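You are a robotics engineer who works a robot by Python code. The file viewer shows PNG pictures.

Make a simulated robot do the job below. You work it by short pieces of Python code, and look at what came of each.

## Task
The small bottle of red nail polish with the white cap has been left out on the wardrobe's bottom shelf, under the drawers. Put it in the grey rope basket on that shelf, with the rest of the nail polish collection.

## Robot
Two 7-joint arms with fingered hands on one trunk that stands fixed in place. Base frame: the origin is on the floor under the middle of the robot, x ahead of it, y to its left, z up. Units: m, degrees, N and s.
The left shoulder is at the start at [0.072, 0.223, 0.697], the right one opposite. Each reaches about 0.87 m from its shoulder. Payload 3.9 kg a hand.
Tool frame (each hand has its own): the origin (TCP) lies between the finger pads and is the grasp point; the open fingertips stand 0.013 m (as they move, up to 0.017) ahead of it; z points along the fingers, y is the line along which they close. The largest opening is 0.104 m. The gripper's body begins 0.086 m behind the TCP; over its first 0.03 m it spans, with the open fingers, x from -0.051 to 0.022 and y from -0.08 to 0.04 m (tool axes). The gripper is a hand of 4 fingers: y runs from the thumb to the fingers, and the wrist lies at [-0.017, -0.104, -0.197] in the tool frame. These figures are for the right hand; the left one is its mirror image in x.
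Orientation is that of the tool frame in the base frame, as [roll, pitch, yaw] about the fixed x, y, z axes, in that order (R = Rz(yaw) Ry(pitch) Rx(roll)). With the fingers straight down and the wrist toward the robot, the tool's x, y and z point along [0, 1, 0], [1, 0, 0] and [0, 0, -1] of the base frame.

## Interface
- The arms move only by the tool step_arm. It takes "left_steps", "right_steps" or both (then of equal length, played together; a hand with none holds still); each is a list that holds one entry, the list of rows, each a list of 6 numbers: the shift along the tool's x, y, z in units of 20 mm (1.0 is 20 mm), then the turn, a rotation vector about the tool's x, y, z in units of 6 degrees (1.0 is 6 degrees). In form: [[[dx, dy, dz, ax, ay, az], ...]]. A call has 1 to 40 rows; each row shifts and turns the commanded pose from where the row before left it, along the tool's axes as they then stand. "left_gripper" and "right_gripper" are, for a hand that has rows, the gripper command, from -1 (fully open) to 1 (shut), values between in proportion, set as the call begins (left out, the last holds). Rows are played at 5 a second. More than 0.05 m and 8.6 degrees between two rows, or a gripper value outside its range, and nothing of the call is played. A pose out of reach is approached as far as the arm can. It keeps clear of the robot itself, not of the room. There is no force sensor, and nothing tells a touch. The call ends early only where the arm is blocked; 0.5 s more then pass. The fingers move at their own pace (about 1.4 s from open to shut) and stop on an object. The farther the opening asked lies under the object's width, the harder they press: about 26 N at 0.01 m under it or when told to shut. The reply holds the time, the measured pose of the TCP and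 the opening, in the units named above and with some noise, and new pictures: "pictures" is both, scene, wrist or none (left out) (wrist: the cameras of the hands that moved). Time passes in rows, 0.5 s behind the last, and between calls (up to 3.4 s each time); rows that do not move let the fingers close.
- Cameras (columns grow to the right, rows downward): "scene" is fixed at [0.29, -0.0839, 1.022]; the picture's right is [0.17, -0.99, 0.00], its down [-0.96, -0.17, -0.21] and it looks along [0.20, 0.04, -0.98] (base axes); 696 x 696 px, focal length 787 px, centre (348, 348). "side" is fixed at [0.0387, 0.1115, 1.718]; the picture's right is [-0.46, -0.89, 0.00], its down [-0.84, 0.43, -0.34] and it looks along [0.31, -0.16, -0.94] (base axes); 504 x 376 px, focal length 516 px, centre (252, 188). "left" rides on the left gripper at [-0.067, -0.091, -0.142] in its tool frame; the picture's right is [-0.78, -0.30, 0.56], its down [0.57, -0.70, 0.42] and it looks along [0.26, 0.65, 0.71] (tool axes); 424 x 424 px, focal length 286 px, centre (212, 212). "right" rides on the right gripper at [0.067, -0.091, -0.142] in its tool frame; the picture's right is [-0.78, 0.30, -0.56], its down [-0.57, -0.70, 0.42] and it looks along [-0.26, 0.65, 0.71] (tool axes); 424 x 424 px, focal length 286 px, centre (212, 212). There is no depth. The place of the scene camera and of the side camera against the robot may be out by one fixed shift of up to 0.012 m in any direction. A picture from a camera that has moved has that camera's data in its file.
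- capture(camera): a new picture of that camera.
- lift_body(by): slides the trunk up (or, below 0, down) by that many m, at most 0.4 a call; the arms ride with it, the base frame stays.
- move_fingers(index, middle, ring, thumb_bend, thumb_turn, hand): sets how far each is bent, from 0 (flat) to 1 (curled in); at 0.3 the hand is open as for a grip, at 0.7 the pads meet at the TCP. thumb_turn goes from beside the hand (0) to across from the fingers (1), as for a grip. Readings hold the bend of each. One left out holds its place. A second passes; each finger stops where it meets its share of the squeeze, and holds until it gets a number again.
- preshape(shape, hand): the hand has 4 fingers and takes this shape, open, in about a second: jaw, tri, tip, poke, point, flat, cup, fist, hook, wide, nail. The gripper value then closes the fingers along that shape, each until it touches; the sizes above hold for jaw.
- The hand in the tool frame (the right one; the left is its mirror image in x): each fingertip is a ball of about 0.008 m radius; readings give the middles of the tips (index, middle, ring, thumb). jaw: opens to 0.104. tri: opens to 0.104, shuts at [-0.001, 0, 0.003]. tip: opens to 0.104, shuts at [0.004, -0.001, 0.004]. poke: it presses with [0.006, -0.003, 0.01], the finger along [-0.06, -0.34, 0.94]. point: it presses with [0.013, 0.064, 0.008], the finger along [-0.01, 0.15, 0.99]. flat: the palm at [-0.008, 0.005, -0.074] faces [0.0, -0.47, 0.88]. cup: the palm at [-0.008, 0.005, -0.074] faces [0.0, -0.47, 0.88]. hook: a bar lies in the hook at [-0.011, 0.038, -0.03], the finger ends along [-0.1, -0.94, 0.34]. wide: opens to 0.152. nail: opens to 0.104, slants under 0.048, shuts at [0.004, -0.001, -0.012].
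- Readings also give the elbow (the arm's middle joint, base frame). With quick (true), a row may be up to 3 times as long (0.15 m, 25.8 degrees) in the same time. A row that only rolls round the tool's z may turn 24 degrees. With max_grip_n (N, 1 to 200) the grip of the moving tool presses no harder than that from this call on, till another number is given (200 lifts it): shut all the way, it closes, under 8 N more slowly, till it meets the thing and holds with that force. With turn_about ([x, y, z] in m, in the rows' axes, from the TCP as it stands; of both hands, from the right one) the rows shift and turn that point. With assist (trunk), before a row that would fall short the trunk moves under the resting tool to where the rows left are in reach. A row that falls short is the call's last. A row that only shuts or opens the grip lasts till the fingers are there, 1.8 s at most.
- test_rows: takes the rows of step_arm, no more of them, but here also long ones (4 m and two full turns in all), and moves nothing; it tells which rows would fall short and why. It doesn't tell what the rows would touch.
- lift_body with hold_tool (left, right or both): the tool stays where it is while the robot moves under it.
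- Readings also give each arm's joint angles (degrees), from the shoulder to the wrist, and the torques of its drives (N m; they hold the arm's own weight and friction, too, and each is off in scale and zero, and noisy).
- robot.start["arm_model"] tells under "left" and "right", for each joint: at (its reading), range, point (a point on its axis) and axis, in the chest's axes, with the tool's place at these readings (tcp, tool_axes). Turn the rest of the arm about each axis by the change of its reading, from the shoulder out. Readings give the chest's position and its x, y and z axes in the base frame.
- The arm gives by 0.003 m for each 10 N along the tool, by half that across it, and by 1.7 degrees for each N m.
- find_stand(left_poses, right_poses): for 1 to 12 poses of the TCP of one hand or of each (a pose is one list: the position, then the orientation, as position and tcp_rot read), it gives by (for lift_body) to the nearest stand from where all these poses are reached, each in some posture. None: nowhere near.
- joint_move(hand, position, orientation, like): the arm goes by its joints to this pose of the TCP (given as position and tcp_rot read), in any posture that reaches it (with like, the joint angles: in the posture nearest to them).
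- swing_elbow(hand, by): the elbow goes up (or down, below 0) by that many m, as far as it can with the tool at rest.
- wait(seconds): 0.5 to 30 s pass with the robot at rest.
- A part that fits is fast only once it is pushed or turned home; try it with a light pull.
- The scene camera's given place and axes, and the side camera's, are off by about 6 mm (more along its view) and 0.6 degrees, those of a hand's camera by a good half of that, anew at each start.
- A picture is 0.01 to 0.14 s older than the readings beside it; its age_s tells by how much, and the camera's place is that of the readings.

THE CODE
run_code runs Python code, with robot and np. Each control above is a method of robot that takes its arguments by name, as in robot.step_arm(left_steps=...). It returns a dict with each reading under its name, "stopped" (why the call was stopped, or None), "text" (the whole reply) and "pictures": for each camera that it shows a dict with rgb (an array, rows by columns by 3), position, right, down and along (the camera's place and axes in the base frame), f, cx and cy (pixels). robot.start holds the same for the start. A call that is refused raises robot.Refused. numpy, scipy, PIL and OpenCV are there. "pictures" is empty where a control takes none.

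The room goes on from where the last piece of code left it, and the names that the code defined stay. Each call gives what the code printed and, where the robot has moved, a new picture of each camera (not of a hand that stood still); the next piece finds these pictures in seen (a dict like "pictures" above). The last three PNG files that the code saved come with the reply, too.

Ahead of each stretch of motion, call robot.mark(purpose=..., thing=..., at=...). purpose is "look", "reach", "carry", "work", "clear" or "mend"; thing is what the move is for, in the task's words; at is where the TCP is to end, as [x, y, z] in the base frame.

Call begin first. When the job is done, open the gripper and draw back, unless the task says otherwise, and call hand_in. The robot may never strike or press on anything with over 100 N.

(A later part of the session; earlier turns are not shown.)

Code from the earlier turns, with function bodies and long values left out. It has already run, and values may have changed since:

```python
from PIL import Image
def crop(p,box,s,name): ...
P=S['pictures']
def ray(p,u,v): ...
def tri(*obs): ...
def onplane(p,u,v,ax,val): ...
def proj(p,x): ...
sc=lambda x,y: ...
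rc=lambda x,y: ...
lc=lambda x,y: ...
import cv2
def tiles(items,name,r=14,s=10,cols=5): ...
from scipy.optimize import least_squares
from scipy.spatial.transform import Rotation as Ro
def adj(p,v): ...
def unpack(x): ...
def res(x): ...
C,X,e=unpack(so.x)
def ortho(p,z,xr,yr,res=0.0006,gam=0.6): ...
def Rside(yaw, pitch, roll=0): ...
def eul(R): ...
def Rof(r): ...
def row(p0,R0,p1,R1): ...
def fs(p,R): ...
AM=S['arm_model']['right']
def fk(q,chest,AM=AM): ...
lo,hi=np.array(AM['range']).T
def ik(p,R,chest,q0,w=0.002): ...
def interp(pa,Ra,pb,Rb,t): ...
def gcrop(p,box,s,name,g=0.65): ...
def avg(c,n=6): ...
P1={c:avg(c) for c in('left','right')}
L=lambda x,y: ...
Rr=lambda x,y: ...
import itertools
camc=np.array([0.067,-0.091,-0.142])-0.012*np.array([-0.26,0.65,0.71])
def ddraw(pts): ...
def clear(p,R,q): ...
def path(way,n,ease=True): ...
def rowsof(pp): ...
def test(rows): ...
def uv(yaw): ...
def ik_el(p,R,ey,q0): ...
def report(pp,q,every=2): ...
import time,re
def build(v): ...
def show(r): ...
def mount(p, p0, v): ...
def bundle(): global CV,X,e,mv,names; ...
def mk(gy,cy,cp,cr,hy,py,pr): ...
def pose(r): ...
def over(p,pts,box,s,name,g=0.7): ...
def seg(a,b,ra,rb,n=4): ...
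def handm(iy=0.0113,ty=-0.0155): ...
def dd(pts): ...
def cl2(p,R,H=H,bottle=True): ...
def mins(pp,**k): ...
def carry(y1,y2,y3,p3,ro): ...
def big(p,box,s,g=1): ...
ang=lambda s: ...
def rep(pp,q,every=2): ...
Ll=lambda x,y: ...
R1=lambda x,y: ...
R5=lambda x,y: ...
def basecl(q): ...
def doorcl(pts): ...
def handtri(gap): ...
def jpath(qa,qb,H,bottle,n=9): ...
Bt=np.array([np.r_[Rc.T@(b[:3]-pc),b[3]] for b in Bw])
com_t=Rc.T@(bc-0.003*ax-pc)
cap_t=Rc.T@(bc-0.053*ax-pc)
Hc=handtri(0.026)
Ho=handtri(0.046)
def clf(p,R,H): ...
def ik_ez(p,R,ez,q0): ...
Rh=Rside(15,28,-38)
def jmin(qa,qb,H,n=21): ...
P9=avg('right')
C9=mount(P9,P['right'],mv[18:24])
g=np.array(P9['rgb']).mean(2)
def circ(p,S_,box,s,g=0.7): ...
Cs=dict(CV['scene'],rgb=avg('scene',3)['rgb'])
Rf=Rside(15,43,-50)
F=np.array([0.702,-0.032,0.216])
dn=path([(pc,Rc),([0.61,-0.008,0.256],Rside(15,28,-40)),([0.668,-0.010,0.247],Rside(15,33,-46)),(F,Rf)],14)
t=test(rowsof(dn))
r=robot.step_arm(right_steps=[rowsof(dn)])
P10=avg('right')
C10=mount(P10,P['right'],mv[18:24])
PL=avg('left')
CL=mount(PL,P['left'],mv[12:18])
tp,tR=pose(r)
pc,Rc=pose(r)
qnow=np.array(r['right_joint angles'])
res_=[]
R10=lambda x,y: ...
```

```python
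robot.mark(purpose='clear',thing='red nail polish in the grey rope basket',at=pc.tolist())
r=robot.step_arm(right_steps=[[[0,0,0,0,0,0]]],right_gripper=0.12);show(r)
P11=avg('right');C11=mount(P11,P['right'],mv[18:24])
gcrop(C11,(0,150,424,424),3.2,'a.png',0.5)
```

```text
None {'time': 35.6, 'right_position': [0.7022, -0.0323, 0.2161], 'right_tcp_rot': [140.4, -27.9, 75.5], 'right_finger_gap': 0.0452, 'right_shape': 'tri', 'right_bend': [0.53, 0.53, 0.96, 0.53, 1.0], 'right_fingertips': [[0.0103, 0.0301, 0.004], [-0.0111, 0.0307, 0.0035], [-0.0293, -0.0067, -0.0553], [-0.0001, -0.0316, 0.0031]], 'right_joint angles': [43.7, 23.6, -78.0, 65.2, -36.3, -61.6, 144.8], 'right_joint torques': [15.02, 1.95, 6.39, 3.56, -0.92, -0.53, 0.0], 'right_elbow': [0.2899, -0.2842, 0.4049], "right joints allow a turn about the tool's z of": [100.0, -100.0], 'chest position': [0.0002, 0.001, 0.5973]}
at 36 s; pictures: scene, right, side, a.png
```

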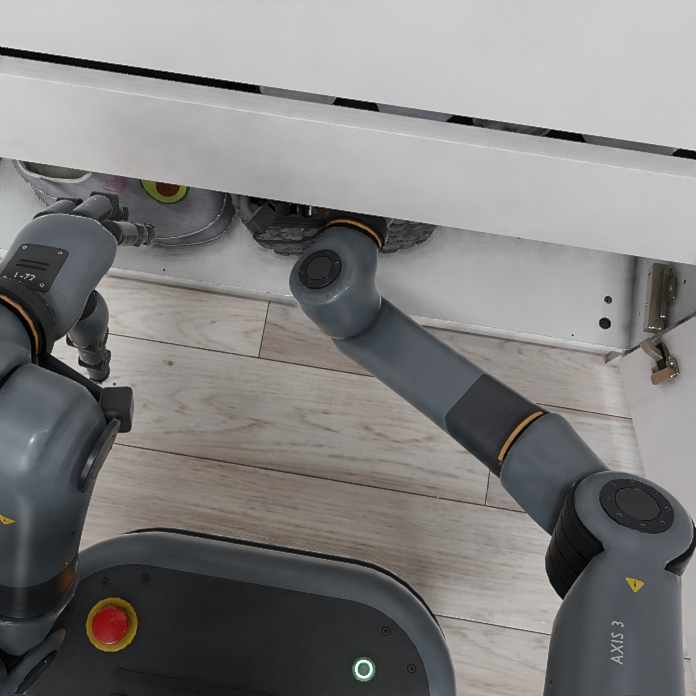

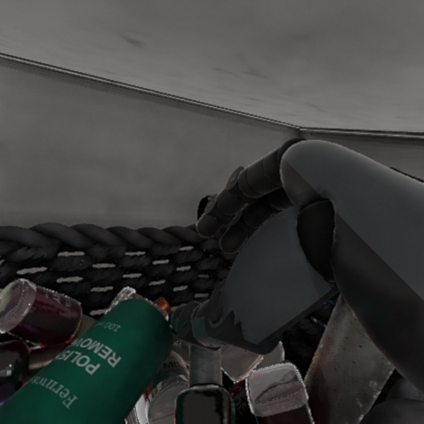

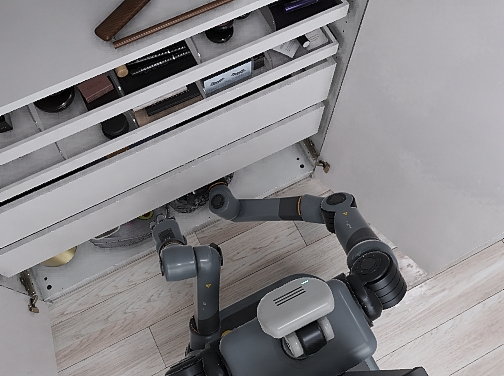

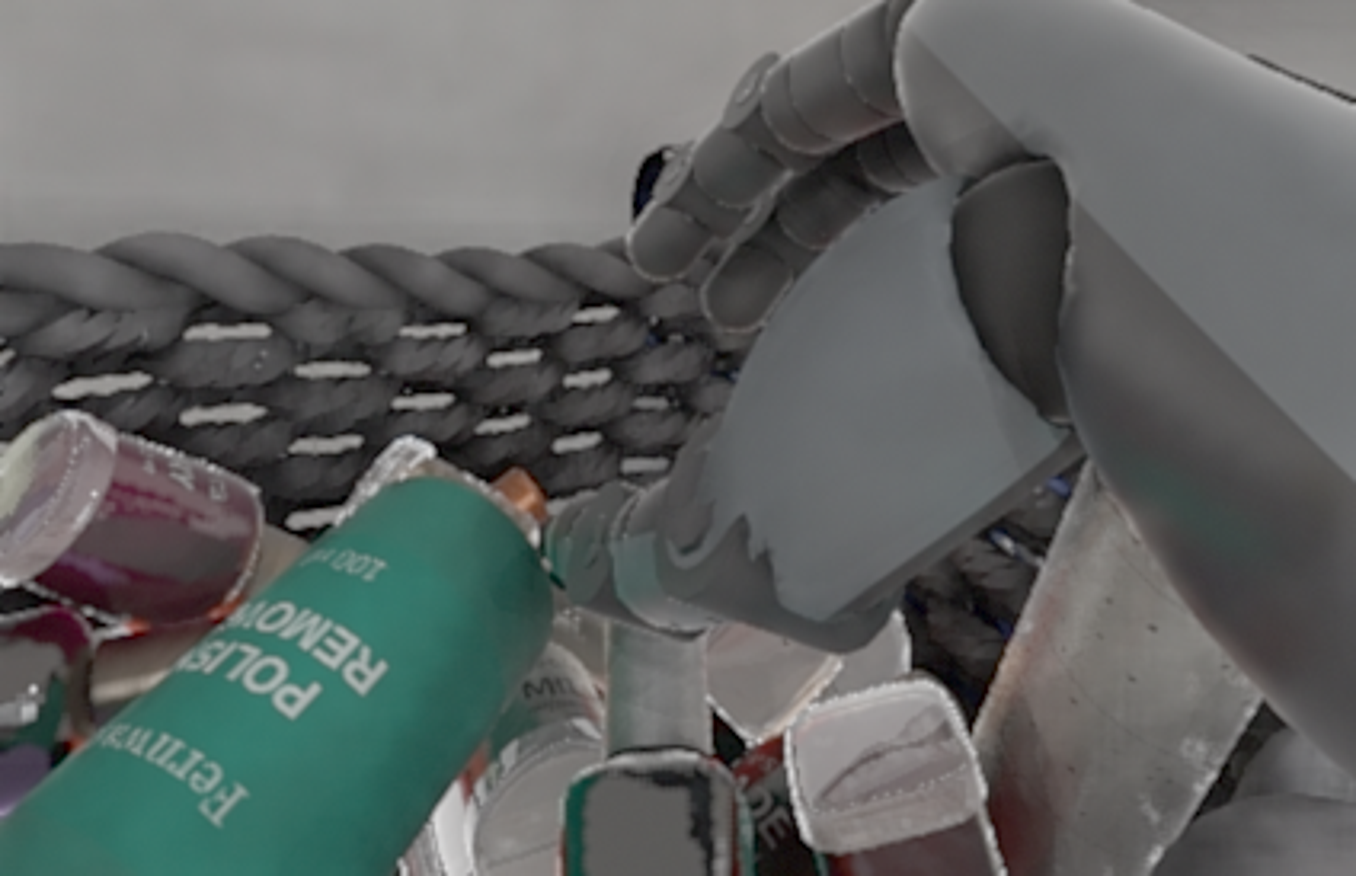

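```python
pc,Rc=pose(r);qnow=np.array(r['right_joint angles'])
E=np.array([0.525,-0.03,0.266])
up=path([(pc,Rc),([0.668,-0.014,0.246],Rside(15,33,-46)),([0.61,-0.012,0.253],Rside(15,28,-40)),(E,Rh)],12)
m=mins(up,H=Ho,bottle=False);print(m);rep(up,qnow,6)
t=test(rowsof(up));print(t);assert t.startswith('every') and min(m.values())>=4
robot.mark(purpose='clear',thing='grey rope basket',at=E.tolist())
r=robot.step_arm(right_steps=[rowsof(up)]);show(r)
P12=avg('right');C12=mount(P12,P['right'],mv[18:24]);PL2=avg('left');CL2=mount(PL2,P['left'],mv[12:18])
def gb(p,box,s,g):return cv2.resize((255*(np.array(p['rgb'])/255.)**g).astype(np.uint8)[box[1]:box[3],box[0]:box[2]],None,fx=s,fy=s,interpolation=cv2.INTER_CUBIC)
Image.fromarray(np.hstack([gb(P1['left'],(244,60,394,200),5,0.55),gb(PL2,(244,60,394,200),5,0.55)])).save('a.png')
gcrop(C12,(0,220,280,424),4.5,'b.png',0.5)
```

```text
{'drawer': 13, 'h_rim': 14, 'h_tan': 7, 'h_pile': 6}
0 [ 0.702 -0.032  0.216] [ 44.  23. -78.  65. -36. -61. 145.] 0.0 el [ 0.29  -0.285  0.407]
6 [ 0.62  -0.011  0.253] [ 36.  24. -78.  77. -49. -80. 156.] 0.0 el [ 0.257 -0.295  0.38 ]
12 [ 0.525 -0.03   0.266] [ 27.  31. -81.  96. -54. -90. 154.] 0.0 el [ 0.215 -0.337  0.369]
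every row is in reach
None {'time': 38.5, 'right_position': [0.5241, -0.029, 0.2663], 'right_tcp_rot': [131.3, -44.1, 73.7], 'right_finger_gap': 0.0453, 'right_shape': 'tri', 'right_bend': [0.53, 0.53, 0.95, 0.53, 1.0], 'right_fingertips': [[0.0103, 0.0301, 0.004], [-0.0111, 0.0307, 0.0035], [-0.0301, -0.0075, -0.0534], [-0.0001, -0.0316, 0.0031]], 'right_joint angles': [26.9, 31.2, -80.8, 96.8, -54.3, -90.2, 153.2], 'right_joint torques': [9.3, 0.47, 5.45, 5.93, -1.09, -0.3, -0.05], 'right_elbow': [0.2163, -0.3335, 0.3725], "right joints allow a turn about the tool's z of": [80.0, -200.0], 'chest position': [0.0002, 0.001, 0.5972]}
at 38 s; pictures: scene, right, side, a.png, b.png
```

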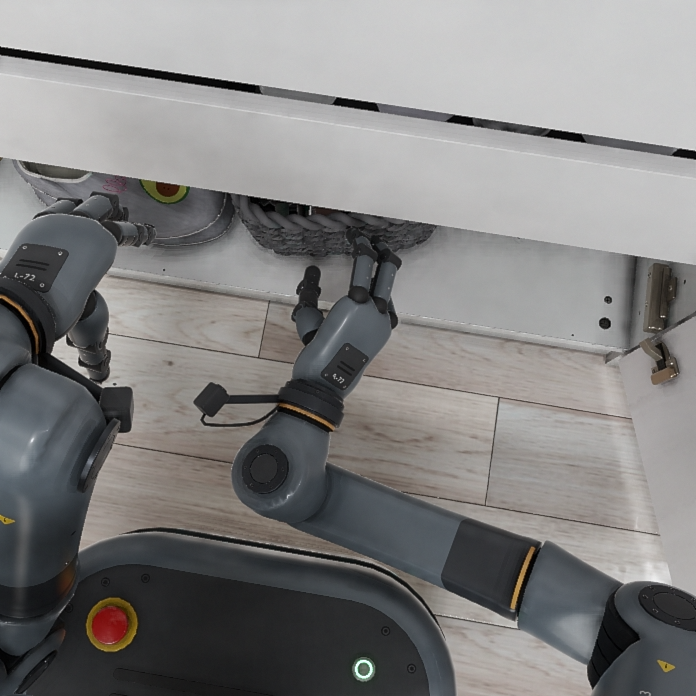

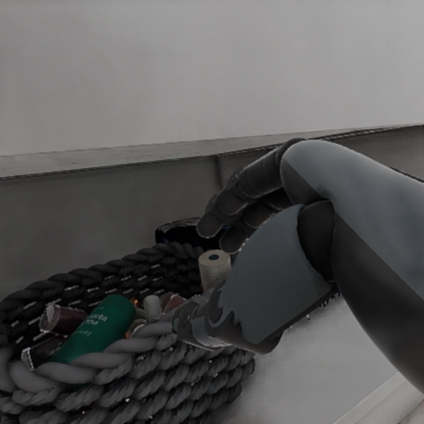

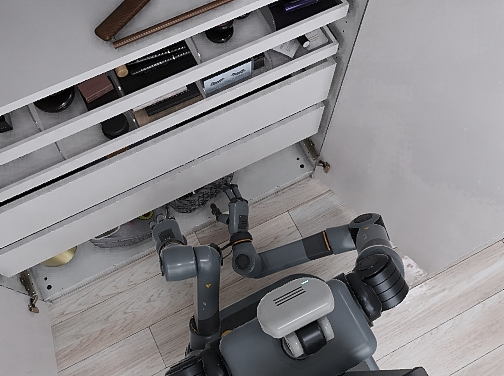

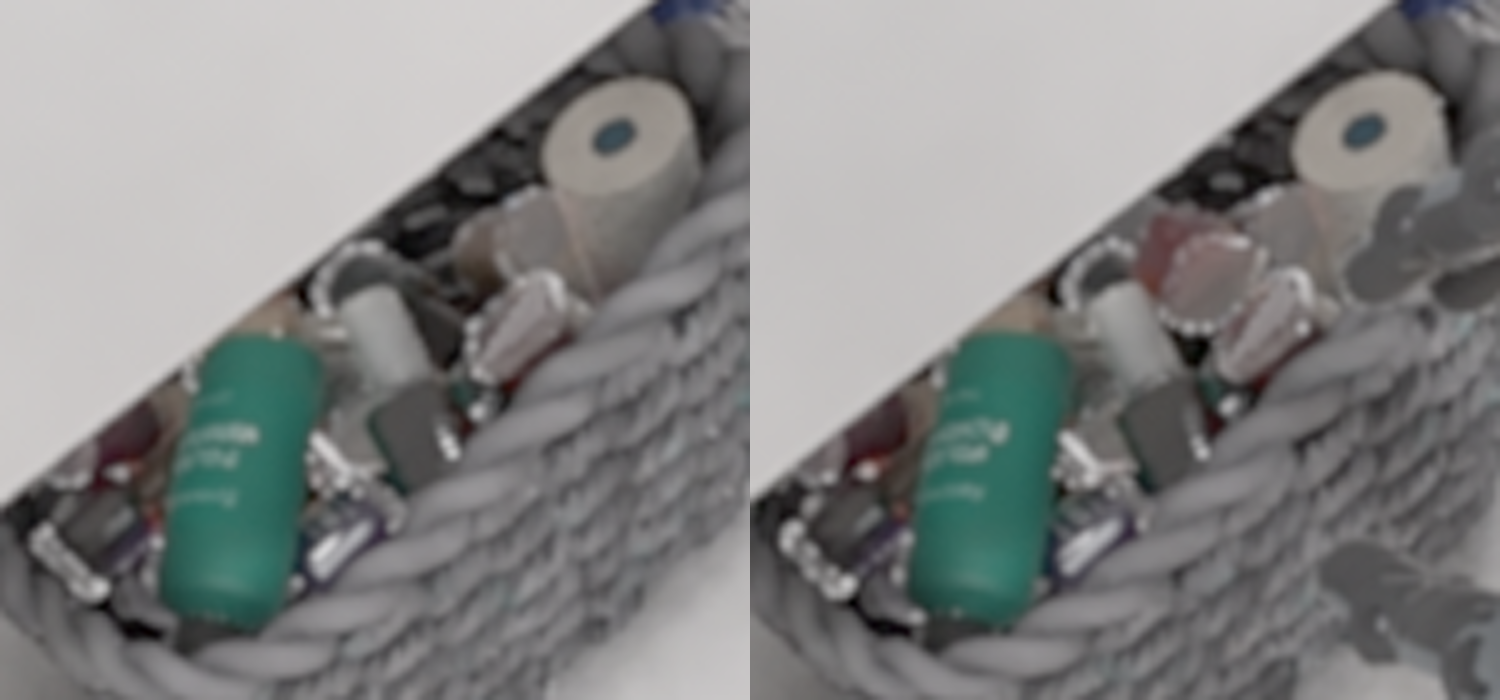

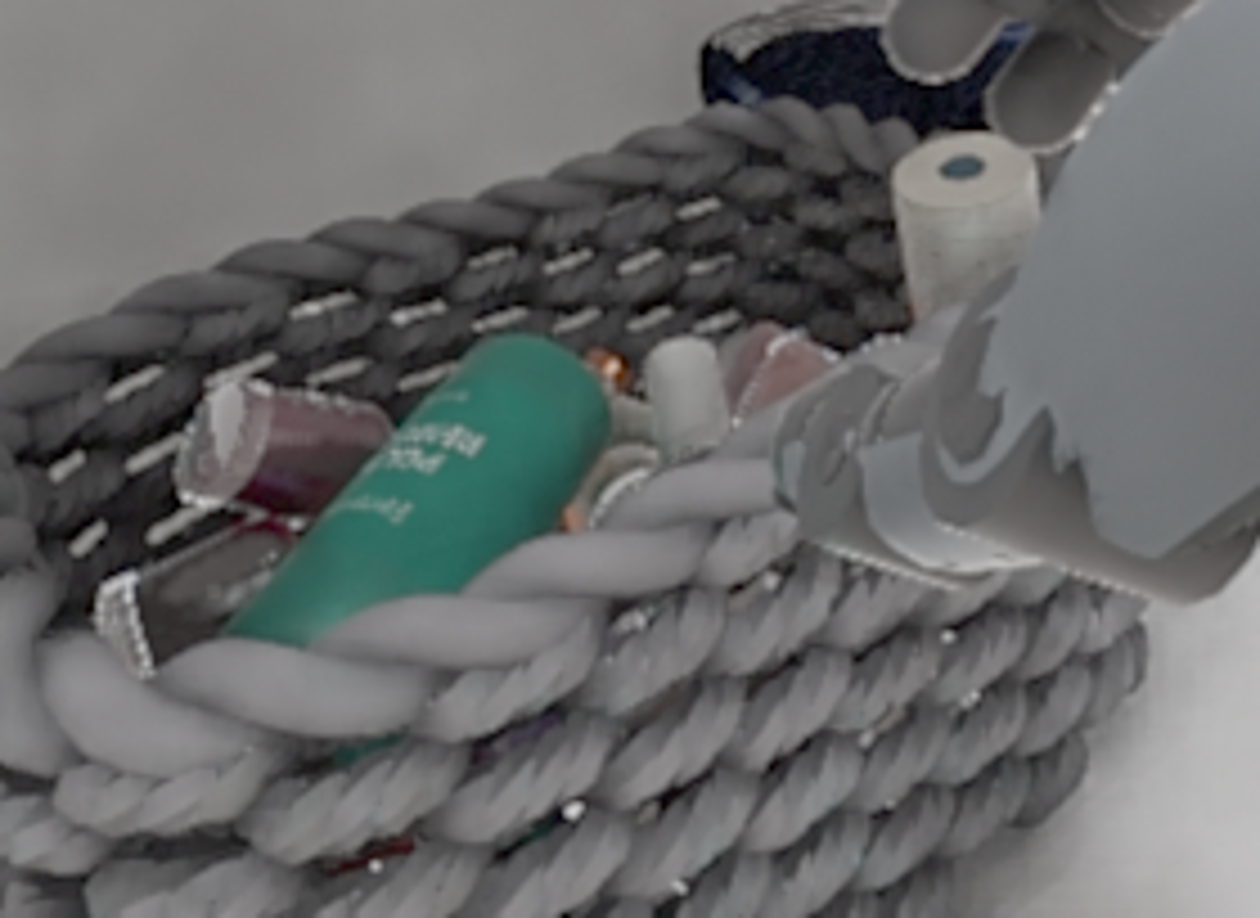

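```python
print('bottle bottom',tri((CL2,244+(1215-750)/5,60+283/5),(C11,780/3.2,150+675/3.2)))
Ps3=avg('side',6);Pc3=avg('scene',4)
Image.fromarray(big(Ps3,(364,196,504,376),6)).save('a.png')
Image.fromarray(big(Ps3,(0,0,504,376),2)).save('b.png')
# hinge-side bottom corner of the door in three views
Image.fromarray(np.hstack([big(Ps3,(295,160,335,200),12),big(Pc3,(600,340,640,380),12),big(P1['right'],(146,296,186,336),12)])).save('c.png')
```

```text
bottle bottom (array([ 0.6857, -0.0625,  0.1608]), [0.0012, 0.0012])
at 38 s; pictures: a.png, b.png, c.png
```

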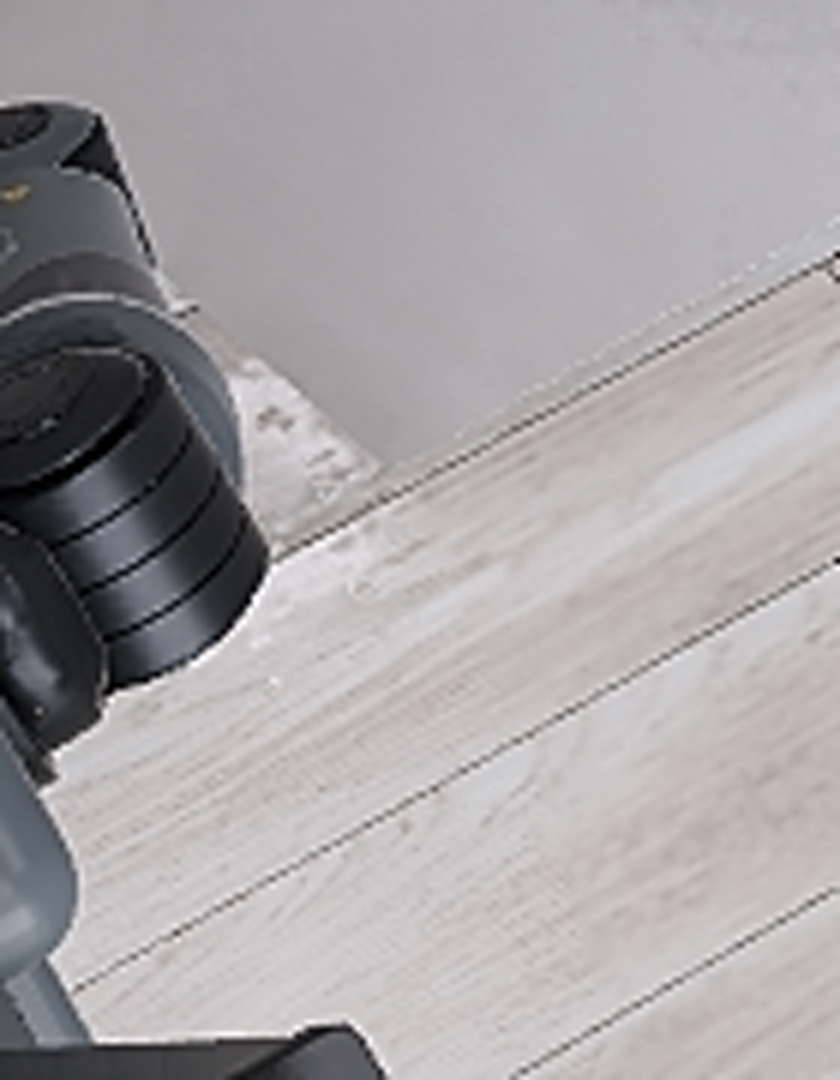

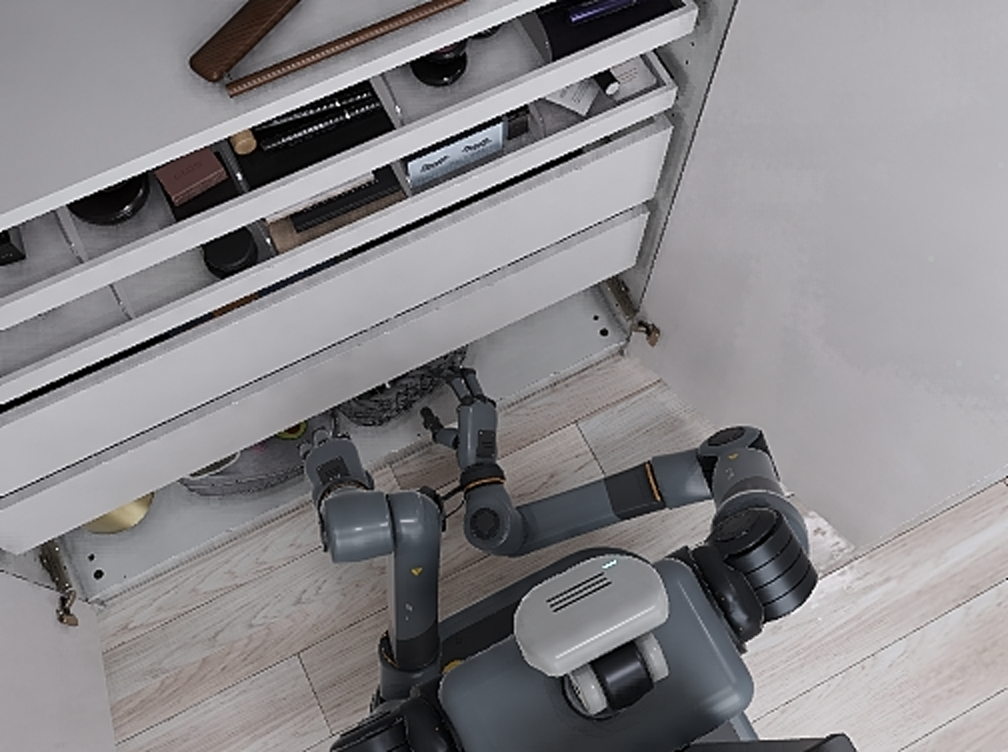

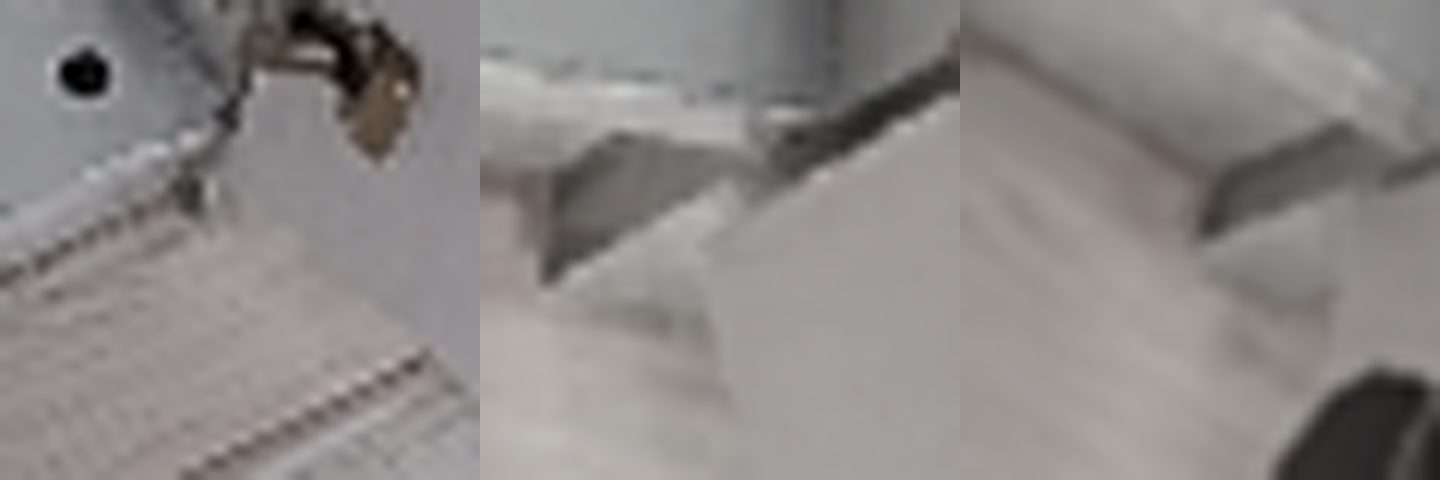

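```python
pc,Rc=pose(r);qnow=np.array(r['right_joint angles']);ch=np.array(r['chest position'])
for z in(0.07,0.085):
    a=onplane(CV['side'],427.8,274,2,z);h=onplane(CV['scene'],600+228/12,340+245/12,2,z);print(z,a,h,np.linalg.norm(a-h),ang([h,a]))
Hh=np.array([0.515,-0.377,0]);th=19.0;Wd=0.498
def dframe(th):return -uv(th),uv(th+90)
def dpt(s,n,z,th=19.0):d,nn=dframe(th);return Hh+s*d+n*nn+[0,0,z]
def fkall(q):
    R=np.eye(3);t=np.zeros(3);pts=[];axs=[]
    for i in range(7):
        a=np.array(AM['axis'][i]);pt=np.array(AM['point'][i]);pts.append(R@pt+t+ch);axs.append(R@a)
        Ri=Ro.from_rotvec(a/np.linalg.norm(a)*np.radians(q[i]-AM['at'][i])).as_matrix();t=R@(pt-Ri@pt)+t;R=R@Ri
    return R@np.array(AM['tcp'])+t+ch,R@np.array(AM['tool_axes']).T,np.array(pts),np.array(axs)
Hd=handtri(0.046)
def body(q,H=None):
    H=Hd if H is None else H
    p,R,pts,axs=fkall(q);fe=pts[5]-0.061*axs[5]
    up=np.array(seg(pts[2],pts[3],0.065,0.085,4));fo=np.array(seg(pts[3],pts[4],0.07,0.05,3)[1:]+seg(pts[4],fe,0.05,0.048,5)+[np.r_[pts[5],0.055]])
    return up,fo,np.c_[p+H[:,:3]@R.T,H[:,3]]
def boxd(P_,lo_,hi_):return np.linalg.norm(np.maximum(np.maximum(lo_-P_[:,:3],P_[:,:3]-hi_),0),axis=1)-P_[:,3]
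def doord(P_,th=19.0):
    d,nn=dframe(th);L_=np.c_[(P_[:,:3]-Hh)@d,(P_[:,:3]-Hh)@nn,P_[:,2:]]
    return boxd(L_,np.array([0,-0.019,0.06]),np.array([Wd,0,2.3]))
def env(q,th=19.0,H=None):
    up,fo,h=body(q,H);al=np.vstack([up,fo,h]);fh=np.vstack([fo,h])
    return dict(doorA=doord(np.vstack([up,fo]),th).min(),doorH=doord(h,th).min(),base=boxd(fh,np.array([-0.35,-0.2,0]),np.array([0.23,0.2,0.255])).min(),trunk=boxd(fh,np.array([-0.2,-0.15,0.25]),np.array([0.12,0.15,0.75])).min(),ward=min(boxd(al,np.array([0.542,-1,0.346]),np.array([1,1,2])).min(),boxd(al,np.array([0.515,-1,0]),np.array([1,1,0.09])).min(),boxd(al,np.array([0.565,-0.14,0]),np.array([1,0.13,0.21])).min(),boxd(al,np.array([0.44,-0.5,0]),np.array([1,-0.355,2])).min()),floor=(al[:,2]-al[:,3]).min())
fm=lambda d:{k:int(v*1000) for k,v in d.items()}
print('now',fm(env(qnow)))
rng=np.random.default_rng(1);sols=[]
for yaw,pit,z in itertools.product((0,19),(35,45),(0.16,0.25)):
    R=Rside(yaw,pit);p=dpt(Wd-0.015,-0.009,z)
    for q0 in([-55,40,-20,90,-20,-60,100],[-30,30,-40,80,0,-70,100],[-50,60,-60,80,30,-60,100],[-20,20,30,80,-30,-60,60]):
        q,er=ik(p,R,ch,np.array(q0,float))
        if er<0.02:print(yaw,pit,z,q.round(0),fk(q,ch)[2][3].round(2),fm(env(q)))
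```

```text
0.07 [ 0.0512 -0.5365  0.07  ] [ 0.5171 -0.3787  0.07  ] 0.49189800772111286 18.711204056858133
0.085 [ 0.0511 -0.5306  0.085 ] [ 0.5135 -0.374   0.085 ] 0.48819803358882957 18.709586419243426
now {'doorA': 51, 'doorH': 272, 'base': -3, 'trunk': 97, 'ward': 20, 'floor': 186}
0 35 0.16 [-66.  -6.  28.  99. -23.  22. 118.] [-0.19 -0.16  0.45] {'doorA': 128, 'doorH': 9, 'base': 53, 'trunk': -13, 'ward': 368, 'floor': 135}
0 35 0.16 [-66.  -6.  28.  99. -23.  22. 118.] [-0.19 -0.16  0.45] {'doorA': 128, 'doorH': 9, 'base': 53, 'trunk': -13, 'ward': 368, 'floor': 135}
0 35 0.16 [-66.  -6.  28.  99. -23.  22. 118.] [-0.19 -0.16  0.45] {'doorA': 128, 'doorH': 9, 'base': 53, 'trunk': -13, 'ward': 368, 'floor': 135}
0 35 0.16 [-48. -23.  62. 115.  91. -41.  -4.] [-0.11 -0.11  0.39] {'doorA': 107, 'doorH': 9, 'base': 45, 'trunk': -46, 'ward': 368, 'floor': 135}
0 35 0.25 [-66. -17.  45. 110. -60.  32. 156.] [-0.17 -0.12  0.45] {'doorA': 128, 'doorH': 9, 'base': 75, 'trunk': -46, 'ward': 368, 'floor': 225}
0 35 0.25 [-66. -17.  45. 110. -60.  32. 156.] [-0.17 -0.12  0.45] {'doorA': 128, 'doorH': 9, 'base': 75, 'trunk': -46, 'ward': 368, 'floor': 225}
0 35 0.25 [-66. -17.  45. 110. -60.  32. 156.] [-0.17 -0.12  0.45] {'doorA': 128, 'doorH': 9, 'base': 75, 'trunk': -46, 'ward': 368, 'floor': 225}
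0 35 0.25 [-60. -23.  56. 130.  88. -39.  12.] [-0.15 -0.1   0.43] {'doorA': 110, 'doorH': 9, 'base': 99, 'trunk': -58, 'ward': 368, 'floor': 225}
0 45 0.16 [-66.  -9.  33. 102. -52.  18. 141.] [-0.18 -0.15  0.45] {'doorA': 112, 'doorH': 8, 'base': 60, 'trunk': -19, 'ward': 367, 'floor': 140}
0 45 0.16 [-66.  -9.  33. 102. -52.  18. 141.] [-0.18 -0.15  0.45] {'doorA': 112, 'doorH': 8, 'base': 60, 'trunk': -19, 'ward': 367, 'floor': 140}
0 45 0.16 [-66.  -9.  33. 102. -52.  18. 141.] [-0.18 -0.15  0.45] {'doorA': 112, 'doorH': 8, 'base': 60, 'trunk': -19, 'ward': 367, 'floor': 140}
0 45 0.16 [-53. -22.  53. 121.  71. -35.   9.] [-0.12 -0.11  0.4 ] {'doorA': 91, 'doorH': 8, 'base': 57, 'trunk': -50, 'ward': 367, 'floor': 140}
0 45 0.25 [-66. -18.  50. 114. -82.  33. 172.] [-0.17 -0.11  0.45] {'doorA': 112, 'doorH': 8, 'base': 94, 'trunk': -45, 'ward': 367, 'floor': 230}
0 45 0.25 [-66. -20.  48. 135.  68. -35.  25.] [-0.16 -0.1   0.45] {'doorA': 99, 'doorH': 8, 'base': 115, 'trunk': -55, 'ward': 367, 'floor': 230}
0 45 0.25 [-66. -18.  50. 114. -82.  33. 172.] [-0.17 -0.11  0.45] {'doorA': 112, 'doorH': 8, 'base': 94, 'trunk': -45, 'ward': 367, 'floor': 230}
0 45 0.25 [-62. -23.  52. 135.  67. -39.  23.] [-0.15 -0.1   0.44] {'doorA': 98, 'doorH': 8, 'base': 105, 'trunk': -60, 'ward': 367, 'floor': 230}
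19 35 0.16 [-66.   8.  27.  87. -24.  40. 120.] [-0.2  -0.23  0.46] {'doorA': 127, 'doorH': 12, 'base': 108, 'trunk': 55, 'ward': 358, 'floor': 135}
19 35 0.16 [-66.   8.  27.  87. -24.  40. 120.] [-0.2  -0.23  0.46] {'doorA': 127, 'doorH': 12, 'base': 108, 'trunk': 55, 'ward': 358, 'floor': 135}
19 35 0.16 [-66.   8.  27.  87. -24.  40. 120.] [-0.2  -0.23  0.46] {'doorA': 127, 'doorH': 12, 'base': 108, 'trunk': 55, 'ward': 358, 'floor': 135}
19 35 0.16 [-26. -15.  89. 105.  86. -75. -15.] [-0.05 -0.17  0.34] {'doorA': 105, 'doorH': 12, 'base': 12, 'trunk': 8, 'ward': 358, 'floor': 135}
19 35 0.25 [-66.  -3.  46.  99. -52.  48. 146.] [-0.19 -0.18  0.46] {'doorA': 127, 'doorH': 12, 'base': 108, 'trunk': 16, 'ward': 358, 'floor': 225}
19 35 0.25 [-66.  -3.  46.  99. -52.  48. 146.] [-0.19 -0.18  0.46] {'doorA': 127, 'doorH': 12, 'base': 108, 'trunk': 16, 'ward': 358, 'floor': 225}
19 35 0.25 [-65. 105. -51. 119. 102.  89.  62.] [ 0.03 -0.5   0.66] {'doorA': -44, 'doorH': 12, 'base': 216, 'trunk': 246, 'ward': 327, 'floor': 225}
19 35 0.25 [-32. -17.  89. 120.  89. -77.  -1.] [-0.08 -0.15  0.35] {'doorA': 105, 'doorH': 12, 'base': 36, 'trunk': -2, 'ward': 358, 'floor': 225}
19 45 0.16 [-66.   3.  33.  92. -45.  35. 131.] [-0.2  -0.21  0.46] {'doorA': 110, 'doorH': 12, 'base': 102, 'trunk': 37, 'ward': 357, 'floor': 140}
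19 45 0.16 [-66.   3.  33.  92. -45.  35. 131.] [-0.2  -0.21  0.46] {'doorA': 110, 'doorH': 12, 'base': 102, 'trunk': 37, 'ward': 357, 'floor': 140}
19 45 0.16 [-66.   3.  33.  92. -45.  35. 131.] [-0.2  -0.21  0.46] {'doorA': 110, 'doorH': 12, 'base': 102, 'trunk': 37, 'ward': 357, 'floor': 140}
19 45 0.16 [-34. -18.  78. 113.  80. -66. -12.] [-0.08 -0.15  0.36] {'doorA': 82, 'doorH': 12, 'base': 28, 'trunk': -6, 'ward': 357, 'floor': 140}
19 45 0.25 [-66.  -6.  50. 104. -67.  46. 154.] [-0.19 -0.17  0.46] {'doorA': 110, 'doorH': 12, 'base': 114, 'trunk': 8, 'ward': 357, 'floor': 230}
19 45 0.25 [-62. -11.  59. 126.  92. -51.   2.] [-0.18 -0.15  0.44] {'doorA': 85, 'doorH': 12, 'base': 116, 'trunk': -3, 'ward': 357, 'floor': 230}
19 45 0.25 [-66.  -6.  50. 104. -67.  46. 154.] [-0.19 -0.17  0.46] {'doorA': 110, 'doorH': 12, 'base': 114, 'trunk': 8, 'ward': 357, 'floor': 230}
19 45 0.25 [-40. -18.  80. 126.  81. -70.   1.] [-0.1  -0.14  0.37] {'doorA': 85, 'doorH': 12, 'base': 55, 'trunk': -12, 'ward': 357, 'floor': 230}
at 38 s; pictures: none, as the robot has not moved
```

```python
Hh=np.array([0.516,-0.377,0]);Wd=0.491
def handhook():
    H=[]
    for x in(0.013,-0.011,-0.035):H+=seg([x,0.035,-0.078],[x,0.062,-0.035],0.014,0.013)+seg([x,0.062,-0.035],[x,0.015,-0.012],0.012,0.009)
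    H+=seg([0.02,-0.035,-0.1],[0.048,0.0,-0.05],0.02,0.012)
    for x in(-0.031,-0.013,0.004):H+=seg([x,0.02,-0.088],[x,-0.04,-0.125],0.02,0.02)
    H+=seg([-0.017,-0.055,-0.132],[-0.017,-0.104,-0.197],0.036,0.048)+[np.r_[camc,0.024]]+seg(camc,[0.015,-0.085,-0.165],0.014,0.014)
    return np.array(H)
Hk=handhook();hk=np.array([-0.011,0.035,-0.032])
def hookpose(s,n,z,yaw,pit,th=19.0):
    R=Rside(yaw,pit);return dpt(s,n,z,th)-R@hk,R
for yaw,pit,z in itertools.product((-46,-60),(0,15),(0.17,0.25,0.32)):
    p,R=hookpose(Wd+0.05,0.06,z,yaw,pit);seen_=[]
    for q0 in([-55,20,-20,90,-20,-80,100],[-40,20,0,110,-90,-90,150],[-40,10,20,100,60,80,0],[-40,10,20,100,-60,80,120],[-40,10,-20,100,60,-80,0]):
        q,er=ik(p,R,ch,np.array(q0,float))
        if er<0.02 and not any(np.abs(q-s_).max()<15 for s_ in seen_):
            seen_.append(q);es=[env(qnow+(q-qnow)*t) for t in np.linspace(0.05,1,14)]
            print(yaw,pit,z,q.round(0),fk(q,ch)[2][3].round(2),'path',fm({k:min(e_[k] for e_ in es) for k in es[0]}))
```

```text
-46 0 0.17 [-66.  19. -11. 111.  95.  84.  46.] [-0.2  -0.26  0.47] path {'doorA': 58, 'doorH': 15, 'base': -55, 'trunk': -14, 'ward': 22, 'floor': 61}
-46 0 0.17 [-64. -23.  13. 110.  58.  49.  55.] [-0.14 -0.08  0.43] path {'doorA': 66, 'doorH': 1, 'base': -49, 'trunk': -60, 'ward': 15, 'floor': 84}
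-46 15 0.17 [-66.  41. -19. 120. 120.  92.  39.] [-0.18 -0.36  0.51] path {'doorA': 53, 'doorH': 11, 'base': -55, 'trunk': 3, 'ward': 19, 'floor': 42}
-46 15 0.25 [-66.  70. -26. 135. 139. 111.  50.] [-0.11 -0.46  0.58] path {'doorA': 36, 'doorH': 4, 'base': -48, 'trunk': 14, 'ward': 18, 'floor': 40}
-60 0 0.17 [-62.  -9.   6. 113.  86.  70.  36.] [-0.16 -0.14  0.43] path {'doorA': 63, 'doorH': -5, 'base': -55, 'trunk': -44, 'ward': 17, 'floor': 101}
-60 0 0.17 [  32.   53. -144.  112.   50. -115.  -41.] [ 0.19 -0.43  0.43] path {'doorA': -32, 'doorH': 30, 'base': -55, 'trunk': 7, 'ward': 39, 'floor': -5}
-60 15 0.17 [-66.  22.  -6. 121. 119.  87.  27.] [-0.2  -0.28  0.48] path {'doorA': 57, 'doorH': -3, 'base': -53, 'trunk': -1, 'ward': 21, 'floor': 75}
-60 15 0.17 [-65. -23.  14. 123.  94.  49.  16.] [-0.14 -0.08  0.44] path {'doorA': 67, 'doorH': -10, 'base': -45, 'trunk': -60, 'ward': 19, 'floor': 117}
-60 15 0.17 [  19.   69. -129.  118.   23. -115.  -64.] [ 0.12 -0.48  0.48] path {'doorA': -57, 'doorH': 23, 'base': -55, 'trunk': 12, 'ward': 42, 'floor': 26}
at 38 s; pictures: none, as the robot has not moved
```

```python
print([onplane(CV['side'],u/2,v/2,1,-0.37).round(3).tolist() for u,v in[(635,265),(648,213),(672,123),(672,103),(675,82),(695,32),(697,8)]])
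ch0=np.array(r['chest position'])
def env(q,th=19.0,H=None):
    up,fo,h=body(q,H);al=np.vstack([up,fo,h]);fh=np.vstack([fo,h])
    return dict(doorA=doord(np.vstack([up,fo]),th).min(),doorH=doord(h,th).min(),base=boxd(fh,np.array([-0.35,-0.2,0]),np.array([0.23,0.2,0.255])).min(),trunk=boxd(fh,np.array([-0.2,-0.15,0.25]),np.array([0.12,0.15,ch[2]+0.15])).min(),ward=min(boxd(al,np.array([0.542,-1,0.346]),np.array([1,1,2])).min(),boxd(al,np.array([0.515,-1,0]),np.array([1,1,0.09])).min(),boxd(al,np.array([0.565,-0.14,0]),np.array([1,0.13,0.21])).min(),boxd(al,np.array([0.44,-0.5,0]),np.array([1,-0.355,2])).min()),floor=(al[:,2]-al[:,3]).min())
def ikm(p,R,q0,w=0.004):
    def f(q):
        a,b,_=fk(q,ch)
        return np.r_[(a-p)*100,Ro.from_matrix(b.T@R).as_rotvec()*20,(q-q0)*w*0.2,np.maximum(0,20-(q-lo))*0.01,np.maximum(0,20-(hi-q))*0.01]
    s=least_squares(f,np.clip(q0,lo+1,hi-1),bounds=(lo,hi));return s.x,np.linalg.norm(s.fun[:6])
out=[]
for dz,zr,yaw,pit in itertools.product((0.0,0.1,0.2),(-0.66,-0.58,-0.5,-0.42),(19,0),(45,30)):
    ch=ch0+[0,0,dz];z=ch[2]+zr
    if z<0.12:continue
    R=Rside(yaw,pit);p=dpt(Wd-0.015,-0.009,z)
    for q0 in([-40,20,-20,60,-40,-50,100],[-40,20,40,60,80,-60,0],[-50,20,20,60,-30,40,100]):
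        q,er=ikm(p,R,np.array(q0,float));e_=env(q);mg=np.minimum(q-lo,hi-q).min()
        if er<0.05 and mg>8 and min(e_['trunk'],e_['base'],e_['doorA'])>0.035:out.append((dz,round(z,2),yaw,pit,q.round(0).tolist(),round(mg),fm(e_)))
ch=ch0
for o in out:print(o)
```

```text
[[0.546, -0.37, 0.348], [0.549, -0.37, 0.499], [0.55, -0.37, 0.706], [0.559, -0.37, 0.734], [0.563, -0.37, 0.768], [0.553, -0.37, 0.862], [0.56, -0.37, 0.891]]
(0.1, np.float64(0.2), 19, 30, [-48.0, 1.0, 41.0, 67.0, -40.0, 54.0, 123.0], 18, {'doorA': 134, 'doorH': 12, 'base': 118, 'trunk': 48, 'ward': 350, 'floor': 168})
(0.1, np.float64(0.2), 19, 30, [-45.0, -3.0, 60.0, 86.0, 115.0, -57.0, -30.0], 20, {'doorA': 120, 'doorH': 12, 'base': 142, 'trunk': 46, 'ward': 350, 'floor': 168})
(0.1, np.float64(0.2), 19, 30, [-47.0, 1.0, 43.0, 67.0, -42.0, 55.0, 123.0], 19, {'doorA': 134, 'doorH': 12, 'base': 116, 'trunk': 46, 'ward': 350, 'floor': 168})
(0.2, np.float64(0.14), 19, 45, [-33.0, 17.0, 11.0, 34.0, 1.0, 47.0, 87.0], 32, {'doorA': 110, 'doorH': 11, 'base': 161, 'trunk': 113, 'ward': 349, 'floor': 117})
(0.2, np.float64(0.14), 19, 45, [-25.0, 6.0, 68.0, 50.0, 104.0, -53.0, -55.0], 29, {'doorA': 95, 'doorH': 11, 'base': 193, 'trunk': 98, 'ward': 349, 'floor': 117})
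(0.2, np.float64(0.14), 19, 45, [-30.0, 14.0, 24.0, 31.0, -15.0, 49.0, 92.0], 29, {'doorA': 110, 'doorH': 11, 'base': 154, 'trunk': 104, 'ward': 349, 'floor': 117})
(0.2, np.float64(0.14), 0, 45, [-35.0, 2.0, 29.0, 52.0, -2.0, 29.0, 84.0], 25, {'doorA': 112, 'doorH': 8, 'base': 109, 'trunk': 45, 'ward': 359, 'floor': 117})
(0.2, np.float64(0.14), 0, 45, [-31.0, -4.0, 59.0, 65.0, 115.0, -32.0, -49.0], 19, {'doorA': 92, 'doorH': 8, 'base': 162, 'trunk': 43, 'ward': 359, 'floor': 117})
(0.2, np.float64(0.14), 0, 45, [-32.0, -0.0, 37.0, 50.0, -14.0, 32.0, 90.0], 23, {'doorA': 112, 'doorH': 8, 'base': 102, 'trunk': 37, 'ward': 359, 'floor': 117})
(0.2, np.float64(0.14), 0, 30, [-24.0, 17.0, -7.0, 22.0, 41.0, 60.0, 85.0], 20, {'doorA': 135, 'doorH': 9, 'base': 121, 'trunk': 104, 'ward': 360, 'floor': 108})
(0.2, np.float64(0.14), 0, 30, [-19.0, 8.0, 87.0, 31.0, 113.0, -61.0, -61.0], 29, {'doorA': 135, 'doorH': 9, 'base': 167, 'trunk': 101, 'ward': 356, 'floor': 108})
(0.2, np.float64(0.14), 0, 30, [-24.0, 17.0, -7.0, 21.0, 40.0, 60.0, 86.0], 19, {'doorA': 135, 'doorH': 9, 'base': 121, 'trunk': 103, 'ward': 360, 'floor': 108})
(0.2, np.float64(0.22), 19, 45, [-47.0, 7.0, 28.0, 63.0, -28.0, 38.0, 106.0], 19, {'doorA': 110, 'doorH': 12, 'base': 176, 'trunk': 66, 'ward': 349, 'floor': 197})
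(0.2, np.float64(0.22), 19, 45, [-40.0, -3.0, 57.0, 81.0, 101.0, -46.0, -35.0], 20, {'doorA': 85, 'doorH': 12, 'base': 210, 'trunk': 48, 'ward': 349, 'floor': 197})
(0.2, np.float64(0.22), 19, 45, [-46.0, 6.0, 30.0, 63.0, -32.0, 39.0, 107.0], 20, {'doorA': 110, 'doorH': 12, 'base': 174, 'trunk': 63, 'ward': 349, 'floor': 197})
(0.2, np.float64(0.22), 19, 30, [-43.0, 17.0, 13.0, 47.0, -0.0, 55.0, 99.0], 23, {'doorA': 134, 'doorH': 11, 'base': 180, 'trunk': 109, 'ward': 350, 'floor': 188})
(0.2, np.float64(0.22), 19, 30, [-31.0, 3.0, 69.0, 61.0, 111.0, -65.0, -43.0], 26, {'doorA': 126, 'doorH': 12, 'base': 202, 'trunk': 82, 'ward': 350, 'floor': 188})
(0.2, np.float64(0.22), 19, 30, [-40.0, 13.0, 24.0, 44.0, -15.0, 58.0, 104.0], 26, {'doorA': 134, 'doorH': 11, 'base': 171, 'trunk': 96, 'ward': 350, 'floor': 188})
(0.2, np.float64(0.22), 0, 30, [-41.0, -4.0, 53.0, 73.0, 134.0, -40.0, -47.0], 19, {'doorA': 128, 'doorH': 9, 'base': 185, 'trunk': 35, 'ward': 360, 'floor': 188})
(0.2, np.float64(0.3), 19, 30, [-48.0, 1.0, 41.0, 67.0, -40.0, 54.0, 123.0], 18, {'doorA': 134, 'doorH': 12, 'base': 189, 'trunk': 48, 'ward': 350, 'floor': 268})
(0.2, np.float64(0.3), 19, 30, [-45.0, -3.0, 60.0, 86.0, 115.0, -57.0, -30.0], 20, {'doorA': 120, 'doorH': 12, 'base': 233, 'trunk': 46, 'ward': 350, 'floor': 268})
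(0.2, np.float64(0.3), 19, 30, [-47.0, 1.0, 43.0, 67.0, -42.0, 55.0, 123.0], 19, {'doorA': 134, 'doorH': 12, 'base': 188, 'trunk': 46, 'ward': 350, 'floor': 268})
at 38 s; pictures: none, as the robot has not moved
```

```python
ch=ch0
E2=np.array([0.47,-0.045,0.262]);Re=Rside(22,32,-30)
bk=path([(pc,Rc),(E2,Re)],5);q1=qnow
for p,R in bk:
    q1,_=ik(p,R,ch,q1);print(q1.round(0),round(basecl(q1),3),fm(env(q1)))
print(test(rowsof(bk)))
ch=ch0+[0,0,0.2];Hd=handtri(0.075)
rng=np.random.default_rng(2);out=[];t0=time.time()
def jeval(qa,qb,n=15):
    qs=[qa+(qb-qa)*t for t in np.linspace(0,1,n)];es=[env(q) for q in qs];ps=np.array([fk(q,ch)[0] for q in qs])
    u=(ps[-1]-ps[0])/np.linalg.norm(ps[-1]-ps[0]);dev=np.linalg.norm(np.cross(ps-ps[0],u),axis=1).max();sink=min(ps[0,2],ps[-1,2])-ps[:,2].min()
    return {k:min(e_[k] for e_ in es) for k in es[0]},dev,sink
while time.time()-t0<45:
    s,n,z,yaw,pit=rng.uniform(0.48,0.58),rng.uniform(0.05,0.16),rng.uniform(0.18,0.3),rng.uniform(10,45),rng.uniform(25,50)
    p=dpt(s,n,z);R=Rside(yaw,pit)
    q,er=ikm(p,R,np.array([-43,17,rng.uniform(-30,30),47,0,50,99.]))
    if er>0.05:continue
    m,dev,sink=jeval(q1,q,11)
    out.append((min(min(m.values()),0.06+(0.19-dev),0.06+(0.03-sink)),np.round([s,n,z,yaw,pit],3).tolist(),q.round(0).tolist(),fm(m),round(dev,3),round(sink,3)))
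ch=ch0
print(len(out))
for o in sorted(out,key=lambda a:-a[0])[:8]:print(o)
```

```text
[ 27.  31. -81.  97. -54. -90. 153.] 0.055 {'doorA': 51, 'doorH': 271, 'base': -3, 'trunk': 97, 'ward': 20, 'floor': 186}
[ 26.  32. -81.  99. -54. -90. 153.] 0.054 {'doorA': 47, 'doorH': 270, 'base': -9, 'trunk': 92, 'ward': 25, 'floor': 188}
[ 25.  34. -81. 102. -54. -90. 154.] 0.053 {'doorA': 41, 'doorH': 267, 'base': -16, 'trunk': 85, 'ward': 34, 'floor': 192}
[ 23.  36. -82. 105. -54. -90. 154.] 0.054 {'doorA': 35, 'doorH': 265, 'base': -26, 'trunk': 73, 'ward': 44, 'floor': 197}
[ 22.  38. -82. 107. -54. -89. 155.] 0.055 {'doorA': 29, 'doorH': 264, 'base': -33, 'trunk': 63, 'ward': 53, 'floor': 201}
[ 21.  39. -82. 109. -54. -89. 155.] 0.056 {'doorA': 25, 'doorH': 263, 'base': -38, 'trunk': 57, 'ward': 59, 'floor': 204}
right hand would fall short: row 2, 3, 4, 5 (row 2: the arm would meet the robot's body; short by 0.011 m and 2.0 degrees; the last pose is in reach with the trunk moved 
162
(np.float64(-0.00504035669340924), [0.542, 0.067, 0.211, 15.57, 29.478], [-46.0, 14.0, 7.0, 40.0, 8.0, 66.0, 93.0], {'doorA': 25, 'doorH': 0, 'base': -2, 'trunk': 57, 'ward': -5, 'floor': 82}, np.float64(0.247), np.float64(0.091))
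(np.float64(-0.005870329162182379), [0.503, 0.057, 0.2, 22.546, 27.201], [-40.0, 20.0, -5.0, 34.0, 16.0, 71.0, 92.0], {'doorA': 25, 'doorH': -1, 'base': -5, 'trunk': 57, 'ward': 4, 'floor': 70}, np.float64(0.249), np.float64(0.091))
(np.float64(-0.007675574705836342), [0.557, 0.106, 0.208, 17.391, 30.881], [-47.0, 11.0, 10.0, 36.0, 3.0, 71.0, 92.0], {'doorA': 25, 'doorH': 27, 'base': -7, 'trunk': 57, 'ward': -7, 'floor': 76}, np.float64(0.253), np.float64(0.094))
(np.float64(-0.009025082837328547), [0.51, 0.06, 0.208, 28.803, 30.652], [-42.0, 19.0, 4.0, 35.0, 0.0, 71.0, 94.0], {'doorA': 25, 'doorH': -7, 'base': 12, 'trunk': 57, 'ward': -9, 'floor': 82}, np.float64(0.247), np.float64(0.091))
(np.float64(-0.011), [0.489, 0.13, 0.193, 40.458, 35.298], [-46.0, 14.0, 9.0, 42.0, -17.0, 69.0, 89.0], {'doorA': 25, 'doorH': 46, 'base': 2, 'trunk': 57, 'ward': -11, 'floor': 95}, np.float64(0.227), np.float64(0.067))
(np.float64(-0.011314142356191187), [0.552, 0.1, 0.214, 34.227, 36.696], [-47.0, 17.0, 10.0, 35.0, -10.0, 73.0, 91.0], {'doorA': 25, 'doorH': 19, 'base': 12, 'trunk': 57, 'ward': -11, 'floor': 79}, np.float64(0.253), np.float64(0.101))
(np.float64(-0.0115), [0.501, 0.078, 0.236, 38.64, 27.941], [-45.0, 20.0, 9.0, 38.0, -13.0, 76.0, 98.0], {'doorA': 21, 'doorH': 0, 'base': 21, 'trunk': 57, 'ward': -11, 'floor': 105}, np.float64(0.242), np.float64(0.098))
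(np.float64(-0.0115), [0.502, 0.1, 0.198, 42.339, 41.199], [-48.0, 15.0, 14.0, 45.0, -23.0, 64.0, 91.0], {'doorA': 25, 'doorH': 14, 'base': 17, 'trunk': 57, 'ward': -11, 'floor': 104}, np.float64(0.227), np.float64(0.065))
at 38 s; pictures: scene, side
```

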